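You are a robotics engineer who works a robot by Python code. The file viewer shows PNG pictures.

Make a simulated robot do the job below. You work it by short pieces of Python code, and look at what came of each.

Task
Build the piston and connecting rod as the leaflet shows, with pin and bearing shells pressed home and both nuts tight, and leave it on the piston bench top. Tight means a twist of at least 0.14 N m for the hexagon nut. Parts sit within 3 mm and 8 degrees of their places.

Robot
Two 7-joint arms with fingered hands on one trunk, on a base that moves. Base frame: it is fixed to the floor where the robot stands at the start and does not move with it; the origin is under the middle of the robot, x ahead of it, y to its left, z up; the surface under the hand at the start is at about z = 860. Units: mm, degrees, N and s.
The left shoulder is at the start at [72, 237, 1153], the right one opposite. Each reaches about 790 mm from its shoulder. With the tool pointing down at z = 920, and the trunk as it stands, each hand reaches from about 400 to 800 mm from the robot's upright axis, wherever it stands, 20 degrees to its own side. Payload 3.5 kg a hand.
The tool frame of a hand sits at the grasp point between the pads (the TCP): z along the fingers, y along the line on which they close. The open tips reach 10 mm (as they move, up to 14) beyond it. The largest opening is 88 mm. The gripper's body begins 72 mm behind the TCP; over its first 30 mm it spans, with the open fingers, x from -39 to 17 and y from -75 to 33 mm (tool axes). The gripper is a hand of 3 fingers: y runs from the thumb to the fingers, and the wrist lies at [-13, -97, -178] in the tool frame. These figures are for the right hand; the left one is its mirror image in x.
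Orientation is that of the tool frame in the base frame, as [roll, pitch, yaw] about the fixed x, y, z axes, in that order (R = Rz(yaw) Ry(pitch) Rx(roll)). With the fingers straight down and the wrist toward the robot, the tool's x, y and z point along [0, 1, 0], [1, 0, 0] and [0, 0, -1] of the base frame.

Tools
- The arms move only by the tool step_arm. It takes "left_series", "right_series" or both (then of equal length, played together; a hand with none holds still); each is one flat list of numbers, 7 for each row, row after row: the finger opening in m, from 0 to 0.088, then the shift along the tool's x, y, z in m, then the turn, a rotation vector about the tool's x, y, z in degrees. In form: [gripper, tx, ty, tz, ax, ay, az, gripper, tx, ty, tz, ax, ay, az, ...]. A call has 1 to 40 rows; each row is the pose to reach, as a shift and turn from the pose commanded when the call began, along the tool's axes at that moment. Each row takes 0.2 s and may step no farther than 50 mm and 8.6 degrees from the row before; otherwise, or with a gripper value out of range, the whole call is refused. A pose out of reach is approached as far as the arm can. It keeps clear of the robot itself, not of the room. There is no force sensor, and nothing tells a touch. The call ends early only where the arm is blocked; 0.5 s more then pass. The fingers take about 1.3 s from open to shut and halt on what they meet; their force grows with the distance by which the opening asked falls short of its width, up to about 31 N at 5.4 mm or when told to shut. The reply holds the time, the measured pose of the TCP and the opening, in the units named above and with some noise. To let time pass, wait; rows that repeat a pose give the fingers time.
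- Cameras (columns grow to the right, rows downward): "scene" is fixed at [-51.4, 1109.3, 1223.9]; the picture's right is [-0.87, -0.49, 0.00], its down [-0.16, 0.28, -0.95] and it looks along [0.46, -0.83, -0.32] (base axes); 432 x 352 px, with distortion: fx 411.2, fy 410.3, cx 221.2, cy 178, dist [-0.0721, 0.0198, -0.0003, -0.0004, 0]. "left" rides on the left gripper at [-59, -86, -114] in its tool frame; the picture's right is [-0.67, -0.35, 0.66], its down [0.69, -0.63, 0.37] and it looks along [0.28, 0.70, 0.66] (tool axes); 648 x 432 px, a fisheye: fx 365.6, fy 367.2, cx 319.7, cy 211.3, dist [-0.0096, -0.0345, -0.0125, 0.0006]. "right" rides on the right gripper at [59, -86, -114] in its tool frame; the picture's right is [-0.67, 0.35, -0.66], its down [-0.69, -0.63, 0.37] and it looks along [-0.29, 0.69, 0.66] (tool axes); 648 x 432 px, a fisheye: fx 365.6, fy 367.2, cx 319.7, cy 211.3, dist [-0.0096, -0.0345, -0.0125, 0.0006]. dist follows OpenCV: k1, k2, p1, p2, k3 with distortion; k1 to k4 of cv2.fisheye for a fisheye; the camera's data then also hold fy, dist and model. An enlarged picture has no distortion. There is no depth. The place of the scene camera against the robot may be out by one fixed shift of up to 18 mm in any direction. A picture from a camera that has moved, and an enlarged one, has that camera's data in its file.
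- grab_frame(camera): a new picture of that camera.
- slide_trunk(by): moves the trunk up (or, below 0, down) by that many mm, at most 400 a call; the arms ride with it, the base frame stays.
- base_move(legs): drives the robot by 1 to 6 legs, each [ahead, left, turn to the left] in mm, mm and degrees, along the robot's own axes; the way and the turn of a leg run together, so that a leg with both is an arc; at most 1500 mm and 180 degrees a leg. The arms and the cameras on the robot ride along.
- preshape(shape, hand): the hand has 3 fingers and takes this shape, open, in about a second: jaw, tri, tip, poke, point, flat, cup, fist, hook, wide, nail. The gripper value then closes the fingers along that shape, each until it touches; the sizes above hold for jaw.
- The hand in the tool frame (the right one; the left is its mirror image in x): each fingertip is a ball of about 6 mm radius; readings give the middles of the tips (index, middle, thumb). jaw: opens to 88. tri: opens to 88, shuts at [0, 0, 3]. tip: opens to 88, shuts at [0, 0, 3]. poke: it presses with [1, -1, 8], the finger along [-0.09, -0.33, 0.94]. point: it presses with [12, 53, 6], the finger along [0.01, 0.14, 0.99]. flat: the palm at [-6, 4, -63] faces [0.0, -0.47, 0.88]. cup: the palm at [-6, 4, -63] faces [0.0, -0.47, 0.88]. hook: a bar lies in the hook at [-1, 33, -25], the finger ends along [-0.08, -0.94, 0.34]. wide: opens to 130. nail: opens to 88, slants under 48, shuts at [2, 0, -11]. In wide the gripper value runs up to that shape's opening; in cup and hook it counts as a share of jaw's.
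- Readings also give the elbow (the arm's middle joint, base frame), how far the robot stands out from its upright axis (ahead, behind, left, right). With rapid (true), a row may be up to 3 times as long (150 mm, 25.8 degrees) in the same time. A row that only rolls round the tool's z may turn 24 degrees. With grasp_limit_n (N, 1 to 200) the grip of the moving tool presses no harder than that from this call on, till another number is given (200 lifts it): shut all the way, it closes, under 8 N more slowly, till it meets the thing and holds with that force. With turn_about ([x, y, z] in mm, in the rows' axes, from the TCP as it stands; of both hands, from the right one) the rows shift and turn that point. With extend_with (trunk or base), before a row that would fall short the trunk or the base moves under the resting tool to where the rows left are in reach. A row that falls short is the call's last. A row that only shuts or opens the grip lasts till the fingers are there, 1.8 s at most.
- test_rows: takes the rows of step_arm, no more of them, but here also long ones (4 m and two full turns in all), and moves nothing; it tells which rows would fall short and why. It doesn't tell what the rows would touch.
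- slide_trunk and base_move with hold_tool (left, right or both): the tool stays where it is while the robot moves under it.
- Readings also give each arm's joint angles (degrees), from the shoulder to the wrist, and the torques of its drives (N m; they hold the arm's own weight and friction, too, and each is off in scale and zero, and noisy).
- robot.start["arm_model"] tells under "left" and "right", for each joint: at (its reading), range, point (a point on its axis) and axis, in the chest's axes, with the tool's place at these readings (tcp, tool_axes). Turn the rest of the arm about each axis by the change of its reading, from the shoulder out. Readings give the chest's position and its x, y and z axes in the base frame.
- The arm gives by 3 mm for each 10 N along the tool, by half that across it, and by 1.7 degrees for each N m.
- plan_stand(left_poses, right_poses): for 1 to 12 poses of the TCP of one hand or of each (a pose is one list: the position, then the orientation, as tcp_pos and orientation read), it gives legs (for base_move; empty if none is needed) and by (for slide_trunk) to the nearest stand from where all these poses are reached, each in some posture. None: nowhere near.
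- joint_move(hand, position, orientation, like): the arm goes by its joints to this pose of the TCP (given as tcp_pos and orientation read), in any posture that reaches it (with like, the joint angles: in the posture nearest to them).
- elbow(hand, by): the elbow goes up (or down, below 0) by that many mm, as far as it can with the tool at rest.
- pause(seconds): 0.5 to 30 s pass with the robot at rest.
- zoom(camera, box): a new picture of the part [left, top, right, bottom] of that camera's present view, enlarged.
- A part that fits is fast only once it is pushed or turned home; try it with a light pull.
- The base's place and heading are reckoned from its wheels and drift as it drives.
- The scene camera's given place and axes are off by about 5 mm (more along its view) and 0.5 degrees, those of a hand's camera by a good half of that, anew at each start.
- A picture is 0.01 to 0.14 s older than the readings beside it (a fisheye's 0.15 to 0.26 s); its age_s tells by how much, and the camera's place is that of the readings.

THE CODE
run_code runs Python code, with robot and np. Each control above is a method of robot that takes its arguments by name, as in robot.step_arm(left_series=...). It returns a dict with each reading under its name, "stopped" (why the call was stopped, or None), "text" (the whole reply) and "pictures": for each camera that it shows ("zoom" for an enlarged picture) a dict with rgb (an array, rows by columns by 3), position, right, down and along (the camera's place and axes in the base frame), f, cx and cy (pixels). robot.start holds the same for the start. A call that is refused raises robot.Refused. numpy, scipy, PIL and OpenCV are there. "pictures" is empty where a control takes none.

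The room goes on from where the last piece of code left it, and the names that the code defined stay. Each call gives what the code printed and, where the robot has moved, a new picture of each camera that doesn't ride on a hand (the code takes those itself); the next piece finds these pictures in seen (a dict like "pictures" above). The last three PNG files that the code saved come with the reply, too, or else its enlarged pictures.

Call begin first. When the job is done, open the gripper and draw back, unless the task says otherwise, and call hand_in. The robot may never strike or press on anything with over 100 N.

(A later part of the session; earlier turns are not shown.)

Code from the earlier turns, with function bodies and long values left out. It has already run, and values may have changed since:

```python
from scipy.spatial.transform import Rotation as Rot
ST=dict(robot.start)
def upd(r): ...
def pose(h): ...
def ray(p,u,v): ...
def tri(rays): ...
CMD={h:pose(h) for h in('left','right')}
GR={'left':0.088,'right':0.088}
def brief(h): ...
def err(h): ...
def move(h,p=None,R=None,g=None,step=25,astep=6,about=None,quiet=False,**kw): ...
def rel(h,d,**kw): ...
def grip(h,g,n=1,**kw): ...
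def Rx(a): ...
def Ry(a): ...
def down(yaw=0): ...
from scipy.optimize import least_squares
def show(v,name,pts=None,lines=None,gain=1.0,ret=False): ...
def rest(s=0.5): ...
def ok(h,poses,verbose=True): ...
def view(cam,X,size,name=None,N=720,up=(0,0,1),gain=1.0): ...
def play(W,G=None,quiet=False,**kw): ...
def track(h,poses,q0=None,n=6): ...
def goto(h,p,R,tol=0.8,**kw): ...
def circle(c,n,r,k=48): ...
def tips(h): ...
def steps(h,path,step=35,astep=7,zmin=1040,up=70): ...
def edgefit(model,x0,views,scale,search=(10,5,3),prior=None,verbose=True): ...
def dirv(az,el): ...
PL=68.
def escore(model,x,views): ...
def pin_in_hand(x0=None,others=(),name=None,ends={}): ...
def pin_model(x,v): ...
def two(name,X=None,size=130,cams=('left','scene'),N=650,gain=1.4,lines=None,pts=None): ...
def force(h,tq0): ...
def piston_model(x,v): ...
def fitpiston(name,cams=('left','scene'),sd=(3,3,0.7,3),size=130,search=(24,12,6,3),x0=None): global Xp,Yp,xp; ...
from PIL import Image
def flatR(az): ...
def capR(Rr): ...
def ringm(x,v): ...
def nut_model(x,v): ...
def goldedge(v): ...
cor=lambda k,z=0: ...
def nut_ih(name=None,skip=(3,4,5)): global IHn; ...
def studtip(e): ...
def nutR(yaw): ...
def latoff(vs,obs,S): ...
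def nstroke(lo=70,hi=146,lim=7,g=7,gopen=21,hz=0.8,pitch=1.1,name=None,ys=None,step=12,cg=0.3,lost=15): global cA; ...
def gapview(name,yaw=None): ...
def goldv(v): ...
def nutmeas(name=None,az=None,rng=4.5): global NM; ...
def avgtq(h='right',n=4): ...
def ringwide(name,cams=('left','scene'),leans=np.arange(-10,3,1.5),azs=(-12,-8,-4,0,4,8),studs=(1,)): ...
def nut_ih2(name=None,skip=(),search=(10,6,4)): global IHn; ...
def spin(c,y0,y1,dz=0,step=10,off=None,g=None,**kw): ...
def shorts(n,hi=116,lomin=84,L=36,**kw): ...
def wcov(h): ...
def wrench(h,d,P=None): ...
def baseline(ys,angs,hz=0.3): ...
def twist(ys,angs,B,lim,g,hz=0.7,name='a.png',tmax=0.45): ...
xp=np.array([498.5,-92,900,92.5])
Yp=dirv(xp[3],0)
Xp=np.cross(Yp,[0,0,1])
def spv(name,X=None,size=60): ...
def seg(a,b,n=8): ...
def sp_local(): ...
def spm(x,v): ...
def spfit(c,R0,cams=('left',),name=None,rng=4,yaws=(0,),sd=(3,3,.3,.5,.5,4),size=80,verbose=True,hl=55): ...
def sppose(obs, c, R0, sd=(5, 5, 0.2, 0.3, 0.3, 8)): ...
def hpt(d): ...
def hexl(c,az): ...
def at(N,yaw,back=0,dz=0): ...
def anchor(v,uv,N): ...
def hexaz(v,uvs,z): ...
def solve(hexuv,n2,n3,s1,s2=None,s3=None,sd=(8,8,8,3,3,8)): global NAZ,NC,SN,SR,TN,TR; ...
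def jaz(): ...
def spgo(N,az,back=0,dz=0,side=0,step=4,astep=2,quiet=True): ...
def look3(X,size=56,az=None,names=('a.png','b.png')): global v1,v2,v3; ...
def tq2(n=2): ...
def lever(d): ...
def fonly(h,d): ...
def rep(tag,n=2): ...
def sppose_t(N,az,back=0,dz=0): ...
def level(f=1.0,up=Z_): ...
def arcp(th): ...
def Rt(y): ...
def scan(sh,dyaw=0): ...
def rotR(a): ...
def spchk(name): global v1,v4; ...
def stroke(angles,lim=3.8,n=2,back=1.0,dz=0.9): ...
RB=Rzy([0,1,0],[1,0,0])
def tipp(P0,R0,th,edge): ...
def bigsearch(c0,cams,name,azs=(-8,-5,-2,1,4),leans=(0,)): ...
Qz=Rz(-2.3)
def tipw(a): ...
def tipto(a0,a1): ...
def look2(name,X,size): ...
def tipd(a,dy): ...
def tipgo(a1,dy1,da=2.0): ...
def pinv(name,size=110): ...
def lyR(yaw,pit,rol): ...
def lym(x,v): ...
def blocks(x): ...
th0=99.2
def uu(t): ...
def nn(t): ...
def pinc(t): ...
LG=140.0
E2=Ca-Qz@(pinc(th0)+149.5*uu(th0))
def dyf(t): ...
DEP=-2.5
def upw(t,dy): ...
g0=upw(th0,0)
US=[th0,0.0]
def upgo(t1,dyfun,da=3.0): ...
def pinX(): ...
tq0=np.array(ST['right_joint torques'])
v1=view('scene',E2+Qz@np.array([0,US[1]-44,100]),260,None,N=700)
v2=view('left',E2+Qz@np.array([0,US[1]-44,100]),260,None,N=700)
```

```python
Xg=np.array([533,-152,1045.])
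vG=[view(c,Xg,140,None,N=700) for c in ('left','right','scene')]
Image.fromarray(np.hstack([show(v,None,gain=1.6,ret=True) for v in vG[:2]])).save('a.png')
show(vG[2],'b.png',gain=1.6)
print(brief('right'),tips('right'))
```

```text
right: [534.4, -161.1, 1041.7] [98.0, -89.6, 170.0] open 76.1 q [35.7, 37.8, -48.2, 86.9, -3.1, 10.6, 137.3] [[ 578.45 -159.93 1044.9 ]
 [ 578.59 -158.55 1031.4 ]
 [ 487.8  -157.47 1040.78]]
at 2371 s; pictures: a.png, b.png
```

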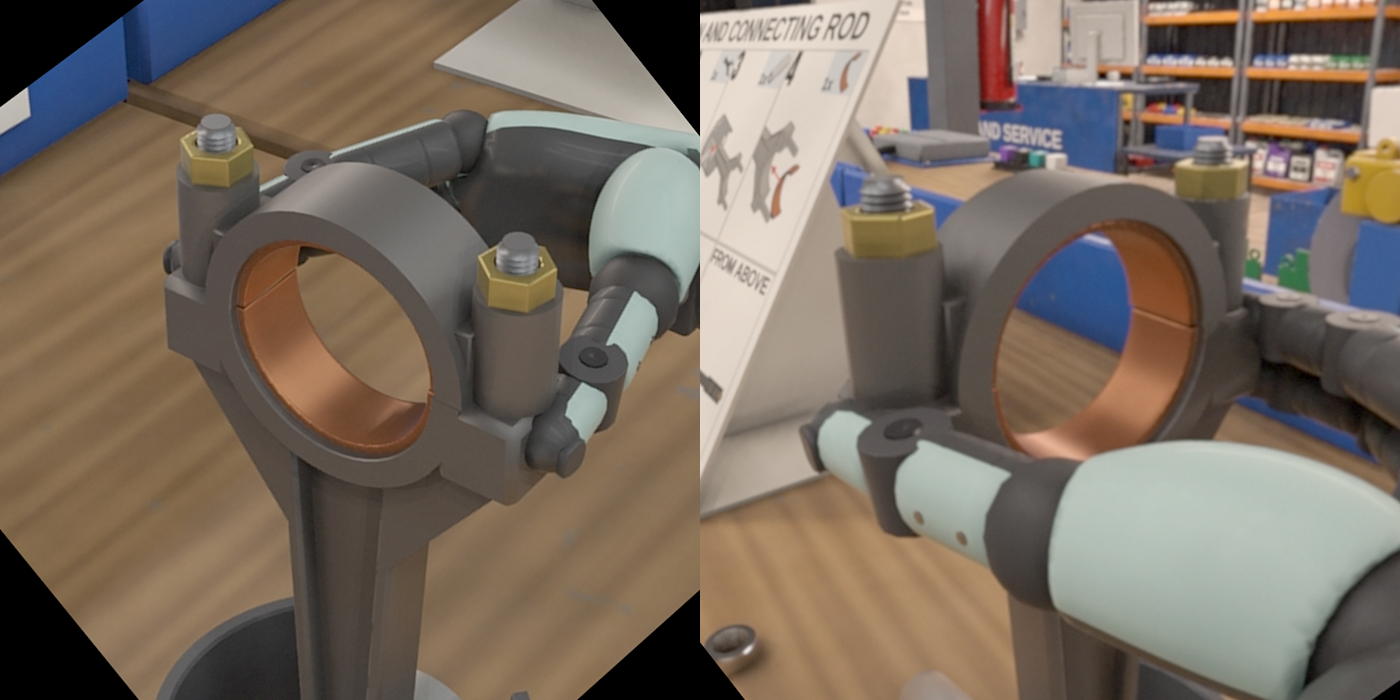

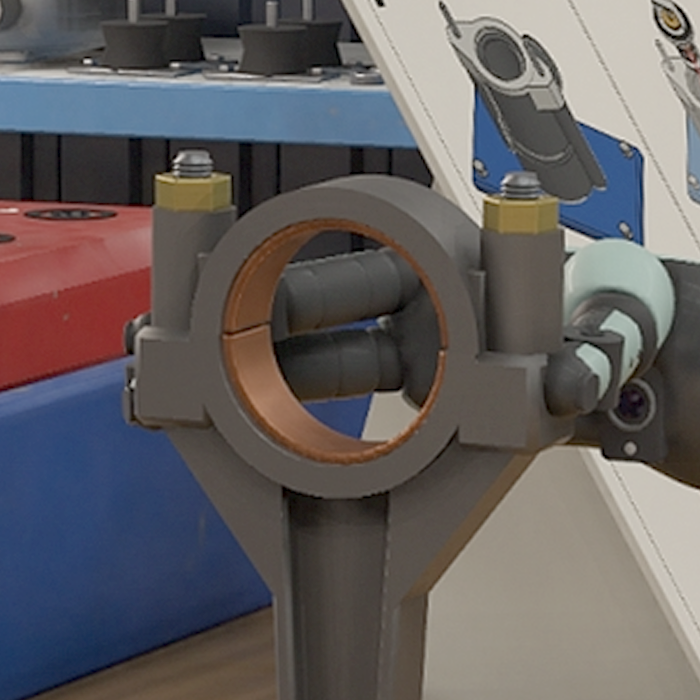

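```python
cB,RBg,_=bigsearch(np.array([533,-158,1046.]),('left','right','scene'),None,azs=(-5,-2,1))
print(cB,RBg)
vs=fitpiston('a.png',('left','scene'),x0=np.array([535,-163,900,87.7]))
print(xp)
Xpin=np.array([540,-95,882.])
vP=two('b.png',Xpin,120,cams=('left','scene'),N=700,gain=1.6)
```

```text
1.9860178040764536 [ 534.5 -158.  1046. ] 1
('left', 'right', 'scene') big [ 534.58 -157.57 1046.81] rot [-0.57 -1.3  -1.63] score 2.51
[ 534.58 -157.57 1046.81] [[-0.03  1.   -0.01]
 [ 0.02  0.01  1.  ]
 [ 1.    0.03 -0.02]]
fit [ 540.26 -158.42  900.48   90.44] inl 0.68
[ 540.26 -158.42  900.48   90.44]
at 2371 s; pictures: a.png, b.png
```

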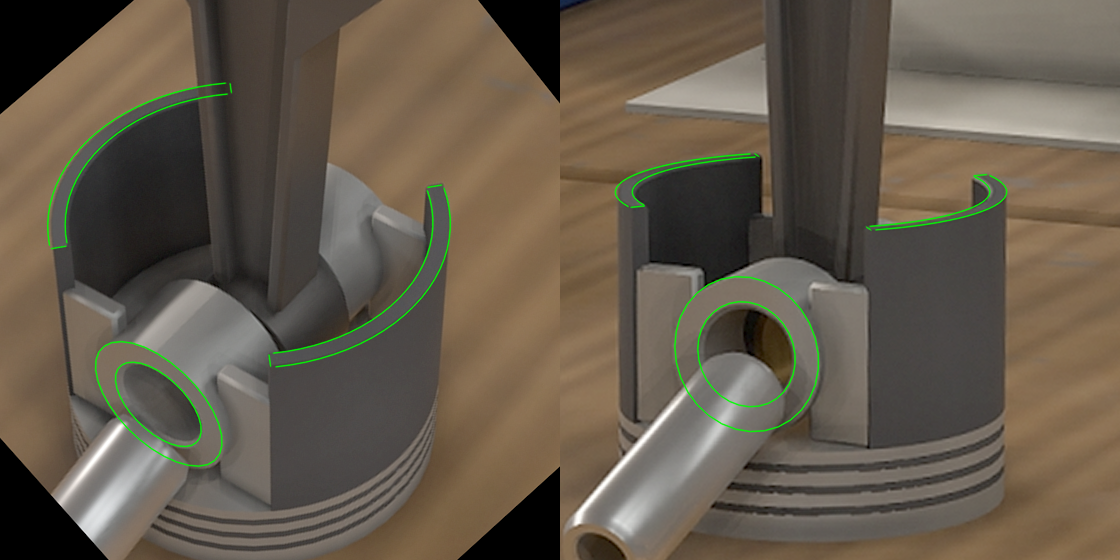

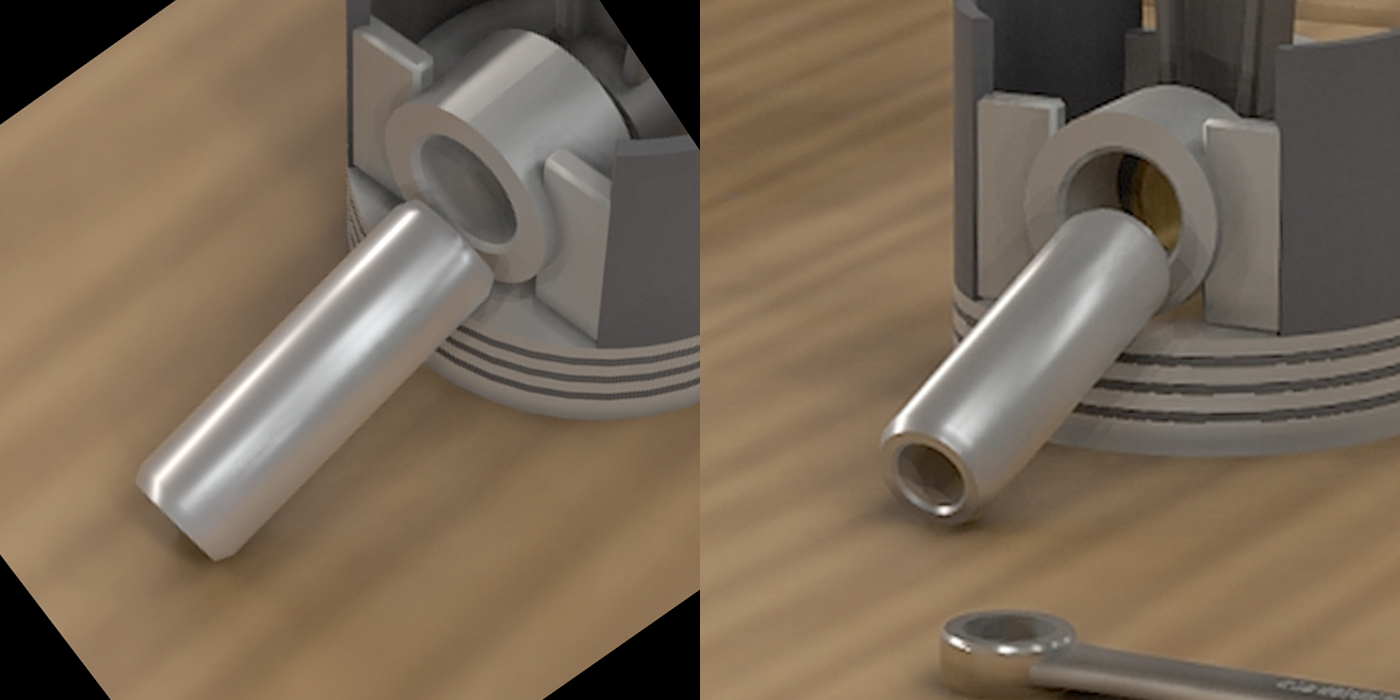

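```python
import linecache,re
keys=sorted([k for k in linecache.cache if re.fullmatch(r'code\d+',k)],key=lambda s:int(s[4:]))
print(len(keys))
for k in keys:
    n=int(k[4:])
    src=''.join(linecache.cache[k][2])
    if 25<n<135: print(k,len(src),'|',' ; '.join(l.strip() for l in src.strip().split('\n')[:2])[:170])
```

```text
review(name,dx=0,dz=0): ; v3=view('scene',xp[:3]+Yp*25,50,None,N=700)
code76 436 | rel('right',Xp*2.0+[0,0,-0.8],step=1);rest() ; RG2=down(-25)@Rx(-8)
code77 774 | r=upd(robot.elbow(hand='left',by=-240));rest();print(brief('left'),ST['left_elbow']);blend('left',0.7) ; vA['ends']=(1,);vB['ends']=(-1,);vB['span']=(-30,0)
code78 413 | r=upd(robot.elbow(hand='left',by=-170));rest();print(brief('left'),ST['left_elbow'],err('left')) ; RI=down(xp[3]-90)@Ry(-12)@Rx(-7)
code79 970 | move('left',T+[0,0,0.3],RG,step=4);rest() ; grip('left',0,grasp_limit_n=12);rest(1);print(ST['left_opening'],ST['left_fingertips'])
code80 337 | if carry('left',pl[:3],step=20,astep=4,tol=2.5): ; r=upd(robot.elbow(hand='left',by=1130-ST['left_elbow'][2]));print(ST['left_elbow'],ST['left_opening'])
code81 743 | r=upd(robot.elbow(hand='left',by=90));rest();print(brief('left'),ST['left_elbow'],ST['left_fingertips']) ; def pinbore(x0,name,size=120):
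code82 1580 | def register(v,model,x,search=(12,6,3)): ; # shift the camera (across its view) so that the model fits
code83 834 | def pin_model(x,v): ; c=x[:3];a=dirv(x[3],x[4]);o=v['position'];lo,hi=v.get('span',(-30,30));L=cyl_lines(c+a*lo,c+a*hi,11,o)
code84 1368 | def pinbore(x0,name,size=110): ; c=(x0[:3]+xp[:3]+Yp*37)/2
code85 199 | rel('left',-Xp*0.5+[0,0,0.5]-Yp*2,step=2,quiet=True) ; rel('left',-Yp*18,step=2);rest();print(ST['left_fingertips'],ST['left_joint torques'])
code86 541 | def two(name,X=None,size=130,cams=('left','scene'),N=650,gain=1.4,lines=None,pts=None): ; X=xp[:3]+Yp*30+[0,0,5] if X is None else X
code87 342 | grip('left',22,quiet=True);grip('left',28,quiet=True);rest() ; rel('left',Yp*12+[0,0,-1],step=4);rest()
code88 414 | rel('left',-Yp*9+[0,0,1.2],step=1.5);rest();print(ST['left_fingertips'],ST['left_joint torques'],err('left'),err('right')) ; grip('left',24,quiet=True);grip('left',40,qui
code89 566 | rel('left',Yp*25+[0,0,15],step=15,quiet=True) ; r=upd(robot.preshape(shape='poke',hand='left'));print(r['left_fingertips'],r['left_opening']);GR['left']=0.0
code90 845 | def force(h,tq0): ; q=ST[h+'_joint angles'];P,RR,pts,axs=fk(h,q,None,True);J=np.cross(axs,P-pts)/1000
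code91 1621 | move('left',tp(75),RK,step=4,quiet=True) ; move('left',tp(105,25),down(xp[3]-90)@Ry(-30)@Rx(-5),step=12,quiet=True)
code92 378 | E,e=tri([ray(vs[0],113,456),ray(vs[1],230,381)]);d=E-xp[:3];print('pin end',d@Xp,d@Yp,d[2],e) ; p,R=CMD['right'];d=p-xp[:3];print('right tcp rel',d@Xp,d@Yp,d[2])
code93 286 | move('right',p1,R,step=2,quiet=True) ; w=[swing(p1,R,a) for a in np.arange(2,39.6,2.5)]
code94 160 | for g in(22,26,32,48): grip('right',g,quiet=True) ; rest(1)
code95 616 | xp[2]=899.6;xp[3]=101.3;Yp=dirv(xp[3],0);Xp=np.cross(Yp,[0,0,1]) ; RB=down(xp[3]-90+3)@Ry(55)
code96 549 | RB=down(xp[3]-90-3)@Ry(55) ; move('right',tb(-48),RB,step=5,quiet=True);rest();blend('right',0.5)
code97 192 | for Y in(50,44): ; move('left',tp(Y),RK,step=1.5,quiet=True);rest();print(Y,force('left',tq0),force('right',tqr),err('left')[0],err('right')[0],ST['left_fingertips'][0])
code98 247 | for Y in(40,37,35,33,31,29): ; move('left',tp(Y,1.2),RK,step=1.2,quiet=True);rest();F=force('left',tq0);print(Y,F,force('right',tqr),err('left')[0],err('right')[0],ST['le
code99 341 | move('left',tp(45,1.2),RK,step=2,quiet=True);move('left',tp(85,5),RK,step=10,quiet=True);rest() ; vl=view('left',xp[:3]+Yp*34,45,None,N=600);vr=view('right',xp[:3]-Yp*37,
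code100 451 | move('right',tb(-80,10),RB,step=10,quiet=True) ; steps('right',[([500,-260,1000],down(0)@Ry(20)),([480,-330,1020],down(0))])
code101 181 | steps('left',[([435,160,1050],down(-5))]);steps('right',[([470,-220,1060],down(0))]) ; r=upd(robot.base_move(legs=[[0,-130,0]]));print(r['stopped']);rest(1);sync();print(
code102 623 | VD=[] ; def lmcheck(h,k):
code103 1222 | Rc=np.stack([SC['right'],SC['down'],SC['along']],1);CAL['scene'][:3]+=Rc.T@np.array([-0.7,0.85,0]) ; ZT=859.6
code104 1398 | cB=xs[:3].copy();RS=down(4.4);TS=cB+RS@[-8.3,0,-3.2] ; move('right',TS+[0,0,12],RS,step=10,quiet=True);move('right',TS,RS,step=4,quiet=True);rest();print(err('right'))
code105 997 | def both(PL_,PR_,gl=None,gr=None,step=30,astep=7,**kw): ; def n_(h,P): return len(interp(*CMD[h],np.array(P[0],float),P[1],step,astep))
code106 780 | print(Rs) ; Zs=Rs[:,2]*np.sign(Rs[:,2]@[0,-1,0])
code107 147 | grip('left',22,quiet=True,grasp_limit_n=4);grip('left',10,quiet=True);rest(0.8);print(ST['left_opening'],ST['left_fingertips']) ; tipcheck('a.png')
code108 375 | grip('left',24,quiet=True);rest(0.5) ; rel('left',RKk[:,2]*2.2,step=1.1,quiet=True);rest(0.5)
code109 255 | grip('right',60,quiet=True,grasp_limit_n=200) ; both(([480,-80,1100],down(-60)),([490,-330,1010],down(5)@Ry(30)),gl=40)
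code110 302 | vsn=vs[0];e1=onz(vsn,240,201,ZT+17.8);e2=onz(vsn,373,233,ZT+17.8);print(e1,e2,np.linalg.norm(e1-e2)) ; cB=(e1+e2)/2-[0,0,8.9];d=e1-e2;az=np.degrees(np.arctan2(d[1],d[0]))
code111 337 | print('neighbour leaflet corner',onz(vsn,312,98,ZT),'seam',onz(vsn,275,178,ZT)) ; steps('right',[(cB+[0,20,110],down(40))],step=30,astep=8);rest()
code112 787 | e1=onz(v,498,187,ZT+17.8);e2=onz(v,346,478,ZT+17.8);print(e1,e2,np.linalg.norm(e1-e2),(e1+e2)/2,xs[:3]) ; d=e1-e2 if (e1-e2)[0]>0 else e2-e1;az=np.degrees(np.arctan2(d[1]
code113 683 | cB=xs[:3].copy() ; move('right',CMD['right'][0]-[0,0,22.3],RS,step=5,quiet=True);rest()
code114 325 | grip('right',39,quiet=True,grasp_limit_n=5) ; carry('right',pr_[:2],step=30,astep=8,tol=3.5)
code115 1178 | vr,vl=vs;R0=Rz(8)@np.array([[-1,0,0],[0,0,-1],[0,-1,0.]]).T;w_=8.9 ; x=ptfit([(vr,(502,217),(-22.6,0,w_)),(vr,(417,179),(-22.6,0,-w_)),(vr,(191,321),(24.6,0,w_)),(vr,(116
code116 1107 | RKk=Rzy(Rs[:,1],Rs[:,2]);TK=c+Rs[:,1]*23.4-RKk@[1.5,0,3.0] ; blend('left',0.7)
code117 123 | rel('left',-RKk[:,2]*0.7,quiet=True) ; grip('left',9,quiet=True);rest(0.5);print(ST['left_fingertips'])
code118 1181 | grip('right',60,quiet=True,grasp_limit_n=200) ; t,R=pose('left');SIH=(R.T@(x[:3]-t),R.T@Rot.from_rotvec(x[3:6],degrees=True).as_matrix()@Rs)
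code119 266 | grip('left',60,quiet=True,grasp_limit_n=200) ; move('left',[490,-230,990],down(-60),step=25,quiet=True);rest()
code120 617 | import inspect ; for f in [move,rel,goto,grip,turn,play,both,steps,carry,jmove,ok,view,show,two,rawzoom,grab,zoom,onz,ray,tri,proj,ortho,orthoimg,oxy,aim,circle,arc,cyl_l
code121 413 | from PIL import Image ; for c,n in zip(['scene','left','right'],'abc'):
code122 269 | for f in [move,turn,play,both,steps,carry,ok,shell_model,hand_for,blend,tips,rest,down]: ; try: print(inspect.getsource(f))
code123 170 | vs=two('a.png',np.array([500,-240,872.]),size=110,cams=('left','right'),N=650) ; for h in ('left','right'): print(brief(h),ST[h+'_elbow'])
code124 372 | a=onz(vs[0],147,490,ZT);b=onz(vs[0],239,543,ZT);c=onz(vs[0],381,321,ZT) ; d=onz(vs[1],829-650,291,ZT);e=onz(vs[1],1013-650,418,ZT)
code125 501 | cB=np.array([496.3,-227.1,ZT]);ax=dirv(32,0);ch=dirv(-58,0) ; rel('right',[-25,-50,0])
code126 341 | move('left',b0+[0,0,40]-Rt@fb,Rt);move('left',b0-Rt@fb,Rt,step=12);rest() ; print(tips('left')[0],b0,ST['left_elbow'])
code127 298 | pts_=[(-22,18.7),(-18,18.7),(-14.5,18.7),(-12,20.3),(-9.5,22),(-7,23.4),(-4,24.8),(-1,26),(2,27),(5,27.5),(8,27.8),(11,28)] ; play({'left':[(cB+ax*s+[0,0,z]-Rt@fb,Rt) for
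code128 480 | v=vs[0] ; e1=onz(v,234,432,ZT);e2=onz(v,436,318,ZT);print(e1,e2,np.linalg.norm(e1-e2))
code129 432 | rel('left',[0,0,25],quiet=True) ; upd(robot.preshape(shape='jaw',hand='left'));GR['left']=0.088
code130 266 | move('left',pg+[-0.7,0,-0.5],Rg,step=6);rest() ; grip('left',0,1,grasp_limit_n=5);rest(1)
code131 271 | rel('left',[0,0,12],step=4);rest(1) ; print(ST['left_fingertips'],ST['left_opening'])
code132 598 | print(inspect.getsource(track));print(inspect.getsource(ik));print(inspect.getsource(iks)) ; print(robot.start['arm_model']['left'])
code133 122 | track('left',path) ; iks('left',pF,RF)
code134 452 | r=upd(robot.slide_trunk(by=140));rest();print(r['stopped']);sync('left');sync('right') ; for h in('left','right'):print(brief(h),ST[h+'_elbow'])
at 2371 s; pictures: none, as the robot has not moved
```

```python
print('PL',PL)
vl,vs=vP
eR,e1=tri([ray(vl,176,521),ray(vs,929-700,473)]);eF,e2=tri([ray(vl,455,235),ray(vs,1120-700,258)])
print(eR,e1,eF,e2,np.linalg.norm(eR-eF))
d=eR-eF;d/=np.linalg.norm(d)
vl['ends']=();vl['span']=(-30,30);vs['ends']=(1,);vs['span']=(-28,28)
xn=edgefit(pin_model,[*(eR+eF)/2,np.degrees(np.arctan2(d[1],d[0])),np.degrees(np.arcsin(d[2]))],[vl,vs],[3,3,3,5,5],search=(12,6,3))
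def pl2(x,v):
    a=dirv(x[3],x[4]);return pin_model(x,v)+[circle(x[:3]+a*s*PL/2,a,9.4,24) for s in(-1,1)]
Image.fromarray(np.hstack([show(v,None,lines=[(L,1) for L in pl2(xn,v)],gain=1.5,ret=True) for v in(vl,vs)])).save('a.png')
```

```text
PL 68.0
[542.8  -55.2  869.38] [0.2810025867748788, 0.28100258677497164] [ 538.26 -119.34  893.  ] [0.02871396962849677, 0.028713969628427063] 68.51070707839469
fit [540.14 -86.   881.28  85.01 -21.71] inl 0.96
at 2371 s; pictures: a.png
```

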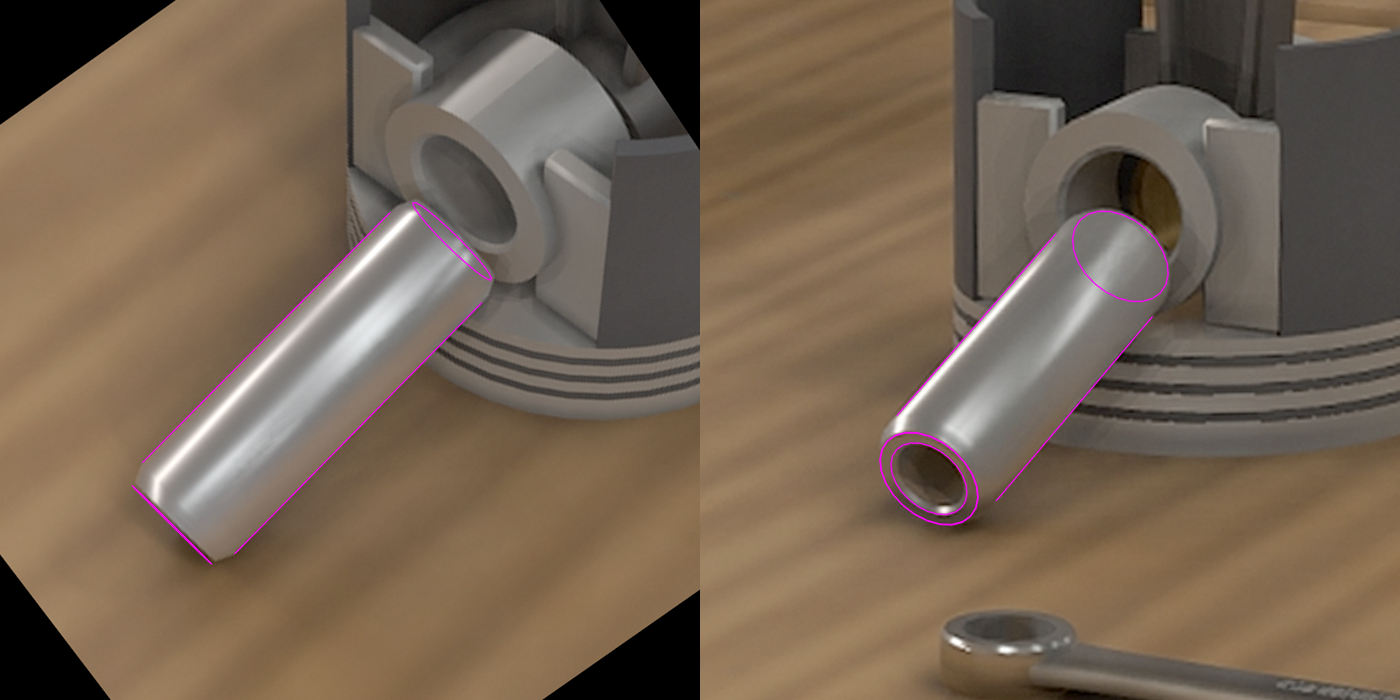

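```python
xn[:3]-=dirv(xn[3],xn[4])*0.3
a=dirv(xn[3],xn[4]);RG=down(xn[3]-90)@Ry(-12+xn[4])@Rx(-7)
OFF=np.array([1.5,-1.5,0.0])
T=xn[:3]+a*8-RG@OFF
print(T,RG.T@a)
RI=down(xp[3]-90)@Ry(-12)@Rx(-7)
TI=lambda depth: xp[:3]+Yp*(35.7+34+8-depth)-RI@OFF
pl=[([460,30,1060],down(-35)@Ry(-15)),(T-RG[:,2]*70,RG),(T-RG[:,2]*20,RG),(T,RG),(TI(-15),RI),(TI(28),RI)]
print(ok('left',pl));track('left',pl)
print(ST['left_elbow'])
```

```text
[542.14 -80.15 879.41] [ 0.98  0.03 -0.21]
True
   left [ 460.   30. 1060.] [ 42.  55. -32. 110.  96. -79.  42.] 0.0 elbow [ 213.  325. 1157.] wrist [ 414.  133. 1229.]
   left [537. -41. 937.] [ 30.  30. -32.  92.  51. -54.  62.] 0.0 elbow [ 191.  231. 1044.] wrist [ 429.   71. 1067.]
   left [541. -69. 896.] [ 30.  24. -35.  84.  45. -47.  59.] 0.0 elbow [ 193.  202. 1032.] wrist [ 432.   43. 1026.]
   left [542. -80. 879.] [ 30.  21. -36.  80.  43. -44.  58.] 0.0 elbow [ 195.  190. 1029.] wrist [ 434.   32. 1009.]
   left [541. -67. 901.] [ 33.  17. -36.  87.  28. -74.  73.] 0.0 elbow [ 206.  164. 1029.] wrist [ 423.  -21. 1059.]
   left [ 541. -110.  901.] [ 37.  13. -40.  83.  25. -75.  79.] 0.0 elbow [ 221.  138. 1036.] wrist [ 423.  -64. 1059.]
[213.0, 334.5, 1182.6]
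at 2371 s; pictures: scene
```

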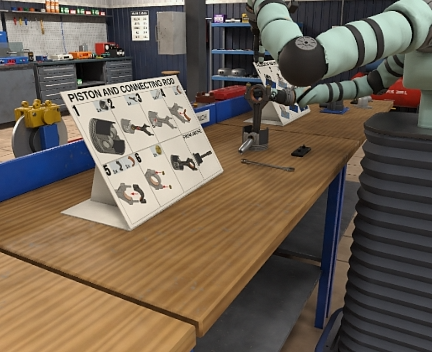

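```python
GR['left']=0.038
if steps('left',pl[:2],step=35,astep=7,zmin=1000):
    goto('left',*pl[2],step=15)
vl=view('left',xn[:3],110,None,N=700);vs=view('scene',xn[:3]+[0,0,10],110,None,N=700)
vl['ends']=();vl['span']=(-30,-5);vs['ends']=(1,);vs['span']=(-28,28)
Image.fromarray(np.hstack([show(v,None,lines=[(L,1) for L in pl2(xn,v)],pts=tips('left'),gain=1.5,ret=True) for v in(vl,vs)])).save('a.png')
print(tips('left'),brief('right'))
```

```text
left: [462.1, 30.1, 1060.1] [-179.9, 15.1, 54.7] open 37.4 q [35.9, 43.3, -18.4, 110.2, 96.0, -96.5, 43.4] (array([2.1, 0.1, 0.1]), array([-0. ,  0.1, -0.3])) [207.5, 288.4, 1103.4]
left: [537.5, -41.5, 937.6] [173.1, 33.8, 84.9] open 37.2 q [24.4, 17.0, -17.1, 92.6, 51.0, -64.4, 50.0] (array([ 0.5, -0.5,  0.4]), array([-0.1,  0.1, -0.2])) [166.0, 179.3, 1011.5]
left: [540.4, -68.8, 896.7] [173.2, 33.9, 84.9] open 37.2 q [24.5, 12.8, -19.8, 84.7, 45.3, -55.8, 46.0] err (array([-0.3,  0.2,  0.8]), array([-0.2,  0.2, -0.2])) elbow [168.9, 155.6, 1003.5]
[[565.25 -75.01 900.1 ]
 [566.33 -64.15 890.71]
 [514.03 -69.82 892.77]] right: [535.7, -163.1, 1041.6] [106.2, -89.8, 161.8] open 77.4 q [35.7, 38.0, -48.2, 87.2, -2.9, 10.4, 137.5]
at 2377 s; pictures: scene, a.png
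```

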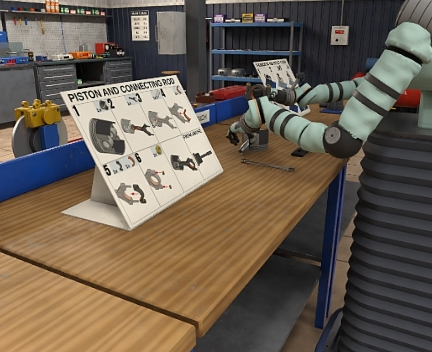

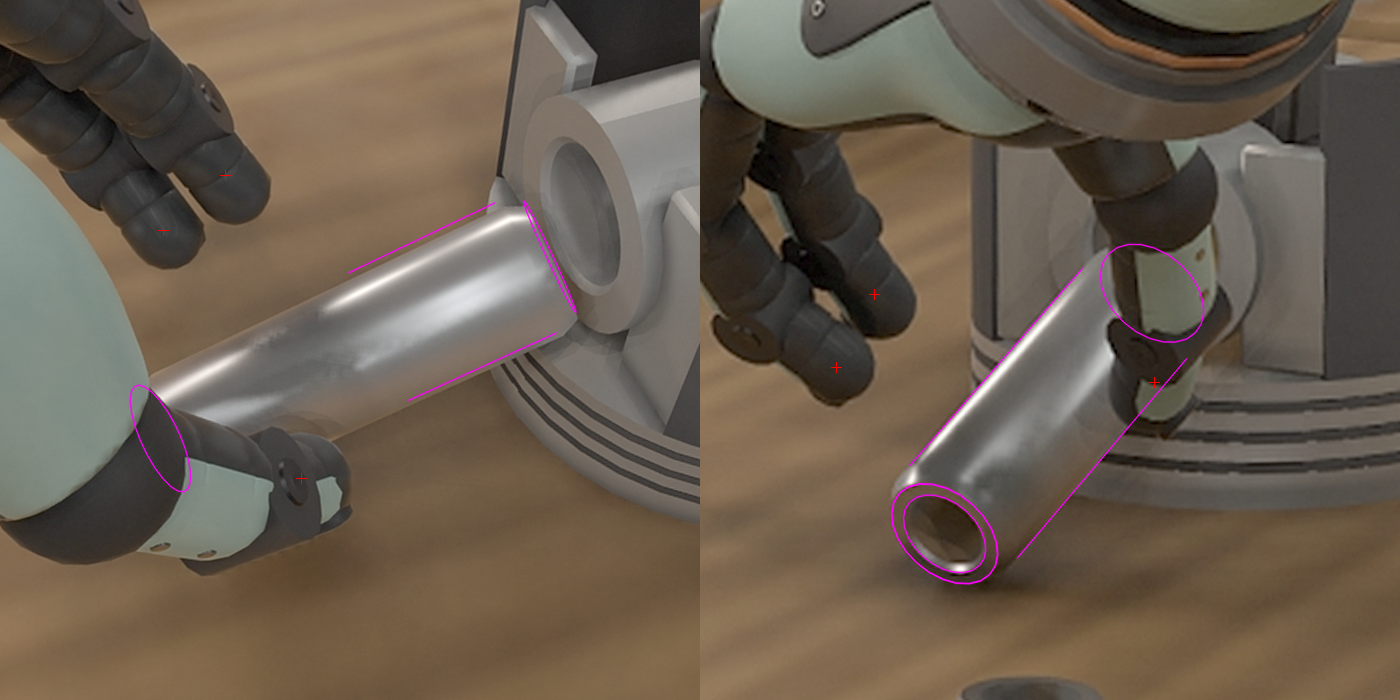

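```python
upd(robot.elbow(hand='left',by=110));print(ST['left_elbow'],err('left'))
move('left',T+[-0.5,0,0],RG,step=5);print(tips('left'))
grip('left',0,1,grasp_limit_n=13);rest(0.6);print(ST['left_opening'],ST['left_fingertips'])
vl=view('left',xn[:3],110,None,N=700);vs=view('scene',xn[:3]+[0,0,10],110,None,N=700)
Image.fromarray(np.hstack([show(v,None,lines=[(L,1) for L in pl2(xn,v)],gain=1.5,ret=True) for v in(vl,vs)])).save('a.png')
```

```text
[251.5, 251.7, 1112.1] (array([-0.1,  0.2,  0.6]), array([-0.2,  0.1, -0.2]))
left: [540.6, -80.6, 878.7] [173.0, 33.9, 84.8] open 37.2 q [46.4, 35.9, -66.0, 82.1, 31.6, -31.3, 93.8] err (array([-1. , -0.5, -0.7]), array([-0.2,  0. , -0.2]))
[[565.44 -86.81 882.17]
 [566.54 -75.94 872.79]
 [514.24 -81.63 874.7 ]]
left: [540.4, -79.9, 880.1] [172.9, 33.9, 84.7] open 2.9 q [46.6, 36.1, -66.0, 82.3, 31.8, -31.4, 93.8] err (array([-1.2,  0.2,  0.7]), array([-0.2, -0.1, -0.3]))
0.1 [[-6.2, 11.2, 5.9], [10.1, 9.9, 6.3], [1.7, -22.3, 5.8]]
at 2381 s; pictures: scene, a.png
```

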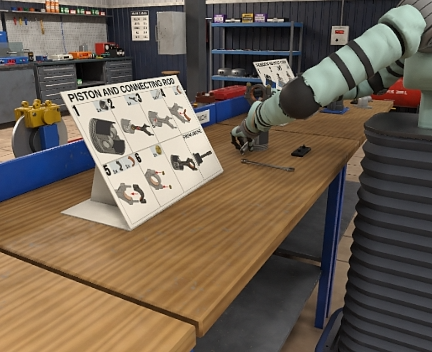

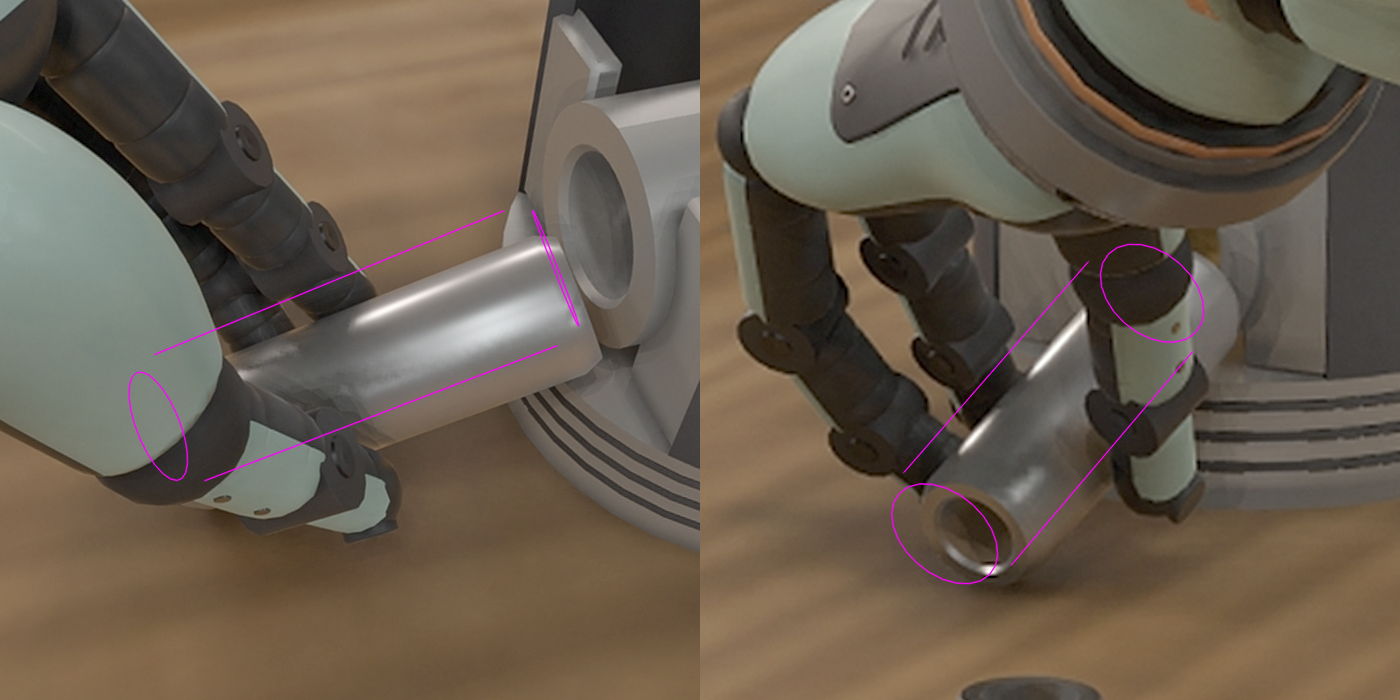

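```python
grip('left',26,2,grasp_limit_n=200);print(ST['left_opening'],ST['left_fingertips'])
grip('left',18.5,3);rest(0.5);print(ST['left_opening'],ST['left_fingertips'])
vl=view('left',xn[:3],110,None,N=700);vs=view('scene',xn[:3]+[0,0,10],110,None,N=700)
Image.fromarray(np.hstack([show(v,None,lines=[(L,1) for L in pl2(xn,v)],gain=1.5,ret=True) for v in(vl,vs)])).save('a.png')
```

```text
left: [540.8, -81.5, 879.9] [173.0, 33.9, 84.8] open 24.5 q [46.4, 35.9, -66.0, 82.1, 31.6, -31.4, 93.8] err (array([-0.8, -1.4,  0.5]), array([-0.2,  0. , -0.2]))
24.5 [[-5.7, 19.4, 3.8], [10.1, 19.3, 4.4], [-0.1, -20.1, 2.7]]
left: [540.9, -81.5, 879.6] [173.0, 33.9, 84.8] open 18.6 q [46.4, 35.9, -66.0, 82.1, 31.6, -31.4, 93.8] err (array([-0.7, -1.4,  0.2]), array([-0.2,  0. , -0.2]))
18.4 [[-4.6, 15.8, 3.0], [9.7, 15.9, 3.2], [0.3, -17.6, 3.4]]
at 2385 s; pictures: scene, a.png
```

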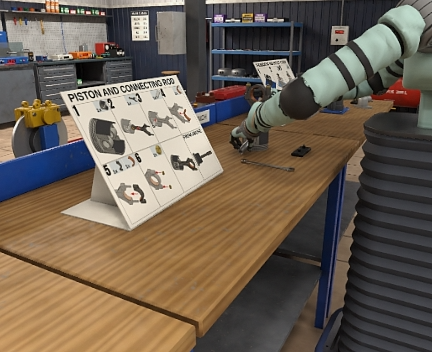

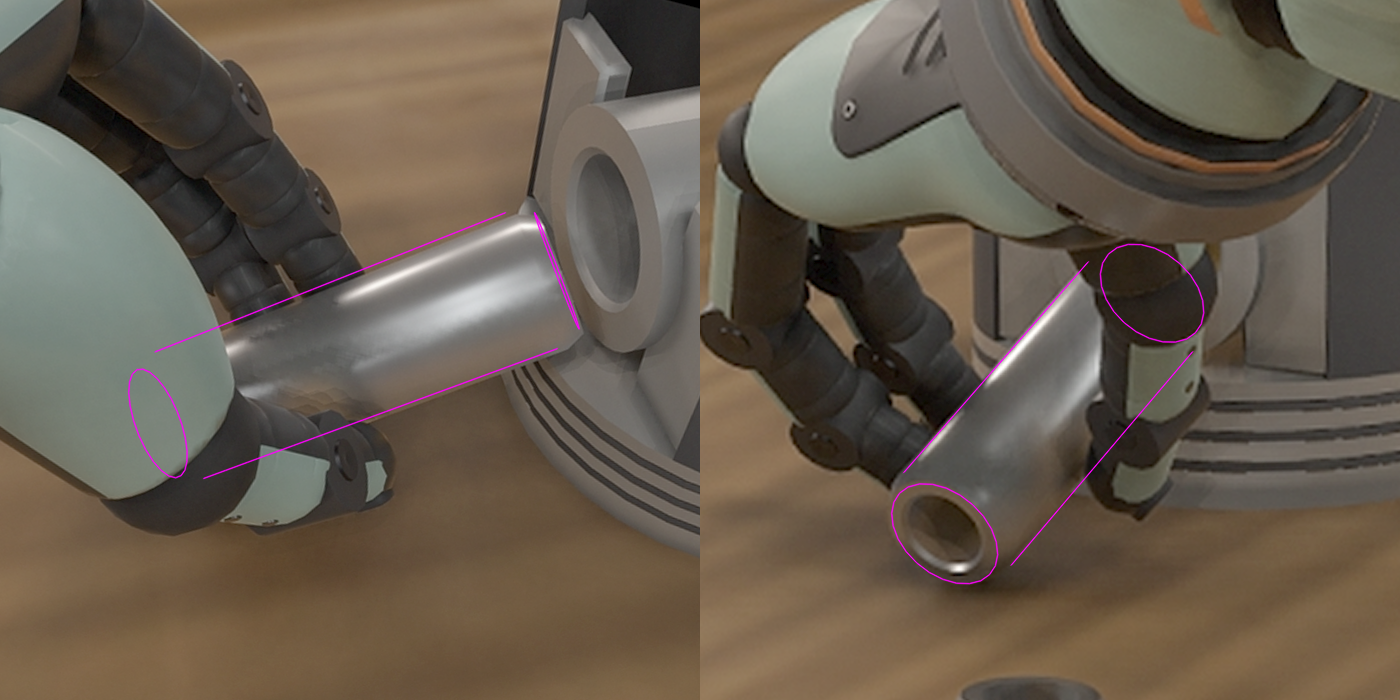

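```python
grip('left',15.2,3);print(ST['left_opening'],ST['left_fingertips'])
rel('left',a*3+[0,0,4],step=2,quiet=True);rel('left',[0,6,5],step=3)
rest(0.8);print(ST['left_opening'],ST['left_fingertips'])
x,PIH=pin_in_hand(xn+np.r_[a*3+[0,6,9],0,0],('scene',),'a.png')
```

```text
left: [540.8, -81.4, 879.8] [173.0, 33.9, 84.8] open 16.9 q [46.4, 35.9, -66.0, 82.1, 31.6, -31.4, 93.8] err (array([-0.8, -1.3,  0.4]), array([-0.2,  0. , -0.2]))
16.9 [[-3.0, 15.9, 3.1], [9.8, 15.0, 3.2], [1.2, -15.9, 3.1]]
left: [541.4, -70.8, 886.7] [173.1, 33.9, 84.8] open 15.9 q [46.8, 38.0, -66.1, 83.9, 33.1, -31.5, 93.5] err (array([-0.5,  0.6, -0.6]), array([-0.2,  0.1, -0.3]))
14.3 [[-5.1, 14.4, 3.4], [8.5, 13.5, 3.0], [1.3, -16.8, 2.8]]
fit [540.8  -77.68 888.32  80.03 -19.63] inl 0.88
in tool [-6.52 -0.17  2.31] [ 0.97  0.11 -0.23]
at 2389 s; pictures: scene, a.png
```

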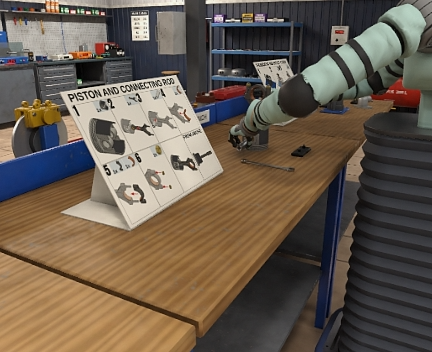

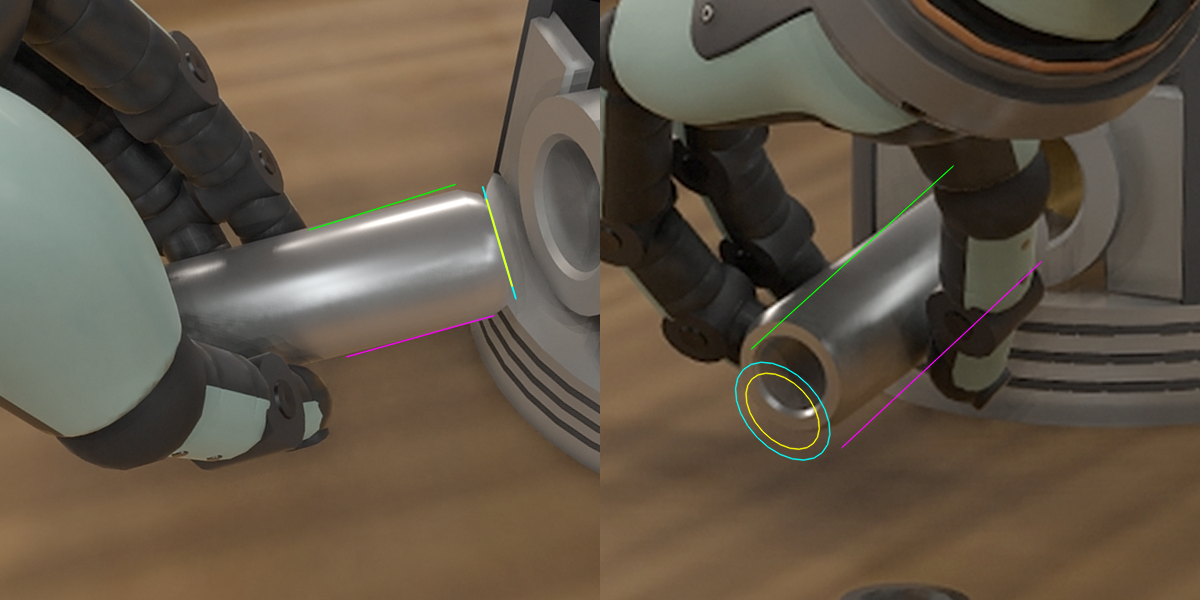

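```python
def pinfit(x0,name,els=(-8,-4,0,4,8,12),size=110):
    vl=view('left',x0[:3],size,None,N=700);vs=view('scene',x0[:3],size,None,N=700)
    vl['ends']=(-1,);vl['span']=(-30,0);vs['ends']=(1,);vs['span']=(8,30)
    best=[]
    for de in els:
        for da in(-4,0,4):
            for dx in(-2,0,2):
                for dz in(-2,0,2):
                    y=x0+[dx,0,dz,da,de];best.append((escore(pin_model,y,[vl,vs]),len(best),y))
    res=[]
    for _,_,y in sorted(best,reverse=True)[:6]:
        y=edgefit(pin_model,y,[vl,vs],[2,2,2,3,3],search=(14,7,3),verbose=False);res.append((escore(pin_model,y,[vl,vs]),len(res),y))
    x=max(res)[2];t,R=pose('left');aa=dirv(x[3],x[4])
    print('pin',x,'score',round(max(res)[0],2),'in tool',R.T@(x[:3]-t),R.T@aa)
    Image.fromarray(np.hstack([show(v,None,lines=[(L,1) for L in pin_model(x,v)],gain=1.5,ret=True) for v in(vl,vs)])).save(name)
    return x
x=pinfit(x,'a.png');print(ST['left_fingertips'])
```

```text
pin [534.98 -74.22 893.3   77.08 -14.46] score 2.57 in tool [-6.87 -5.55 -4.14] [ 0.94  0.17 -0.31]
[[-5.1, 14.4, 3.4], [8.5, 13.5, 3.0], [1.3, -16.8, 2.8]]
at 2389 s; pictures: a.png
```

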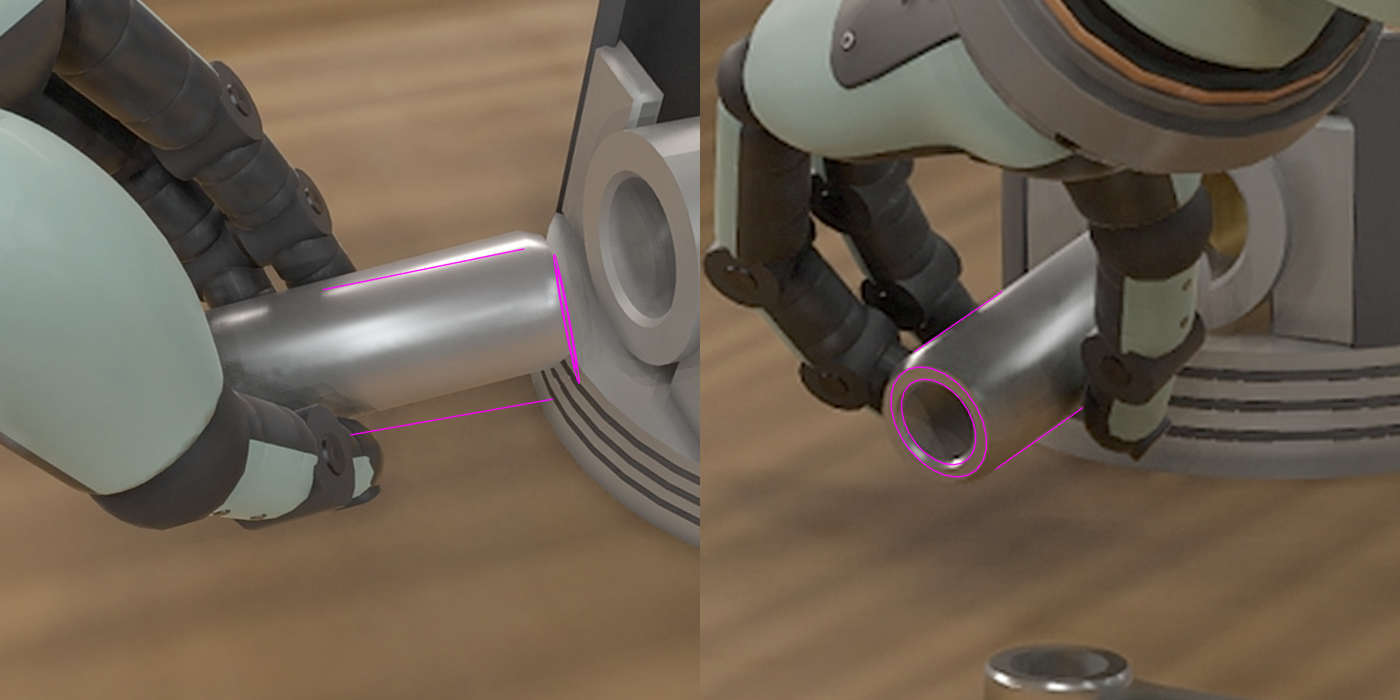

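```python
X0_=np.array([540.8,-77.68,888.32])
vl=view('left',X0_,110,None,N=700);vs=view('scene',X0_,110,None,N=700)
def pinpts(x0,obs):
    # obs: (view, u, v, kind) kind: 'F','R' end centres, 'S' silhouette point
    def f(x):
        c=x[:3];aa=dirv(x[3],x[4]);r=[]
        for v,u_,v_,k in obs:
            o,d=ray(v,u_,v_)
            if k=='S':
                n=np.cross(d,aa);n/=np.linalg.norm(n);r.append(abs((c-o)@n)-11)
            else:
                e=c+aa*34*(1 if k=='R' else -1)-o;r+=list(e-d*(e@d))
        return r
    s=least_squares(f,x0);print(s.x,np.round(s.fun,1));return s.x
x=pinpts(np.r_[X0_,82,-12],[(vl,562,300,'F'),(vl,212,311,'S'),(vl,515,232,'S'),(vl,365,413,'S'),(vl,555,367,'S'),(vs,238,416,'R'),(vs,215,352,'S'),(vs,388,232,'S'),(vs,290,474,'S'),(vs,383,411,'S')])
t,R=pose('left');print('in tool',R.T@(x[:3]-t),R.T@dirv(x[3],x[4]))
vl['ends']=(-1,);vl['span']=(-30,0);vs['ends']=(1,);vs['span']=(8,30)
Image.fromarray(np.hstack([show(v,None,lines=[(L,1) for L in pin_model(x,v)],gain=1.5,ret=True) for v in(vl,vs)])).save('a.png')
```

```text
[540.69 -77.79 889.17  86.25  -7.86] [ 0.6  0.   0.4 -0.6  0.4 -0.4 -0.3 -0.5 -0.1 -0.6 -0.1  0.3  0.2  0.5]
in tool [-7.1  -0.2   1.65] [ 0.9   0.03 -0.44]
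at 2389 s; pictures: a.png
```

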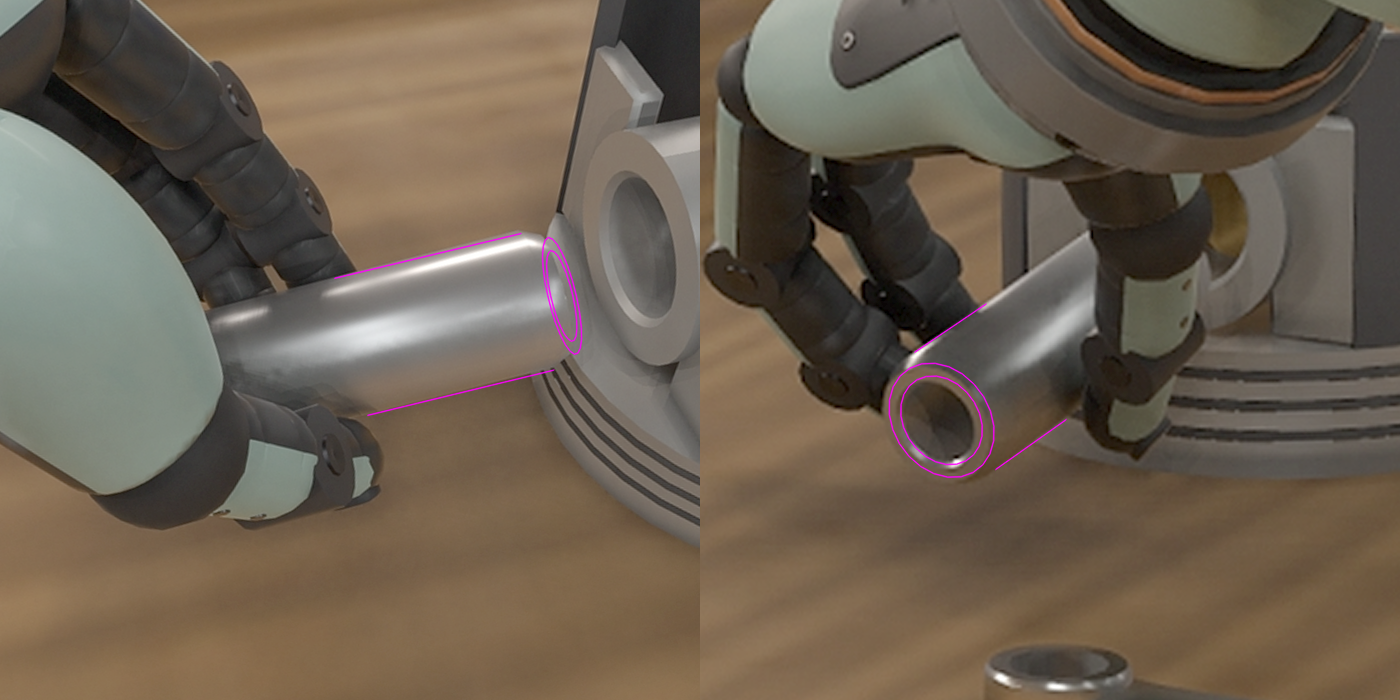

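```python
def rot_to(a0,a1):
    w=np.cross(a0,a1);s=np.linalg.norm(w)
    return w/s*np.degrees(np.arctan2(s,a0@a1)) if s>1e-9 else np.zeros(3)
def pinto(x,Ytip,dx=0,dz=0,el=0,step=5):
    aa=dirv(x[3],x[4]);tip=x[:3]-aa*34;tg=xp[:3]+Yp*Ytip+Xp*dx+[0,0,dz];a1=dirv(xp[3],el)
    Q=Rot.from_rotvec(rot_to(aa,a1),degrees=True).as_matrix();p,R=CMD['left']
    P=(tg+Q@(p-tip),Q@R)
    if not ok('left',[P]): return None
    move('left',*P,step=step,astep=3)
    return np.r_[tg+a1*34,xp[3],el]
x=pinto(x,50)
rest(1.5);print(ST['left_opening'],ST['left_fingertips'])
def pinviews2(x,name,fit=True):
    global vl,vs
    c=x[:3]-Yp*12
    vl=view('left',c,110,None,N=700);vs=view('scene',c,110,None,N=700)
    vl['ends']=();vl['span']=(max(-30,40-(x[:3]-xp[:3])@Yp),-2);vs['ends']=(1,);vs['span']=(8,30)
    vl['faces']=(35.7,);vs['faces']=(35.7,)
    if fit: x=edgefit(pin_model,x,[vl,vs],[1.5,1.5,1.5,2,3],search=(8,5,3))
    aa=dirv(x[3],x[4])
    Image.fromarray(np.hstack([show(v,None,lines=[(L,1) for L in pin_model(x,v)+([circle(x[:3]-aa*34,aa,9.4,24)] if v is vl else [])]+[(L,0) for L in piston_model(xp,v)],gain=1.5,ret=True) for v in(vl,vs)])).save(name)
    tip=x[:3]-aa*34-xp[:3];t,R=pose('left');print('tip X,Y,Z',np.round([tip@Xp,tip@Yp,tip[2]],2),'az',round(x[3]-xp[3],1),'el',round(x[4],1),'in tool',R.T@(x[:3]-t),R.T@aa)
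    return x
x=pinviews2(x,'a.png')
```

```text
left: [540.1, -69.4, 899.1] [173.4, 25.9, 89.1] open 14.9 q [47.3, 37.1, -64.0, 89.3, 33.2, -48.9, 99.5] err (array([-0.2, -1.7, -0.4]), array([-0. , -0.1, -0.3]))
14.9 [[-4.8, 15.7, 4.2], [8.9, 12.8, 3.9], [0.5, -15.7, 3.1]]
fit [539.93 -79.71 898.66  87.39   1.1 ] inl 0.87
tip X,Y,Z [-1.53 44.77 -2.47] az -3.0 el 1.1 in tool [-9.31 -0.67  4.85] [ 0.89  0.08 -0.45]
at 2391 s; pictures: scene, a.png
```

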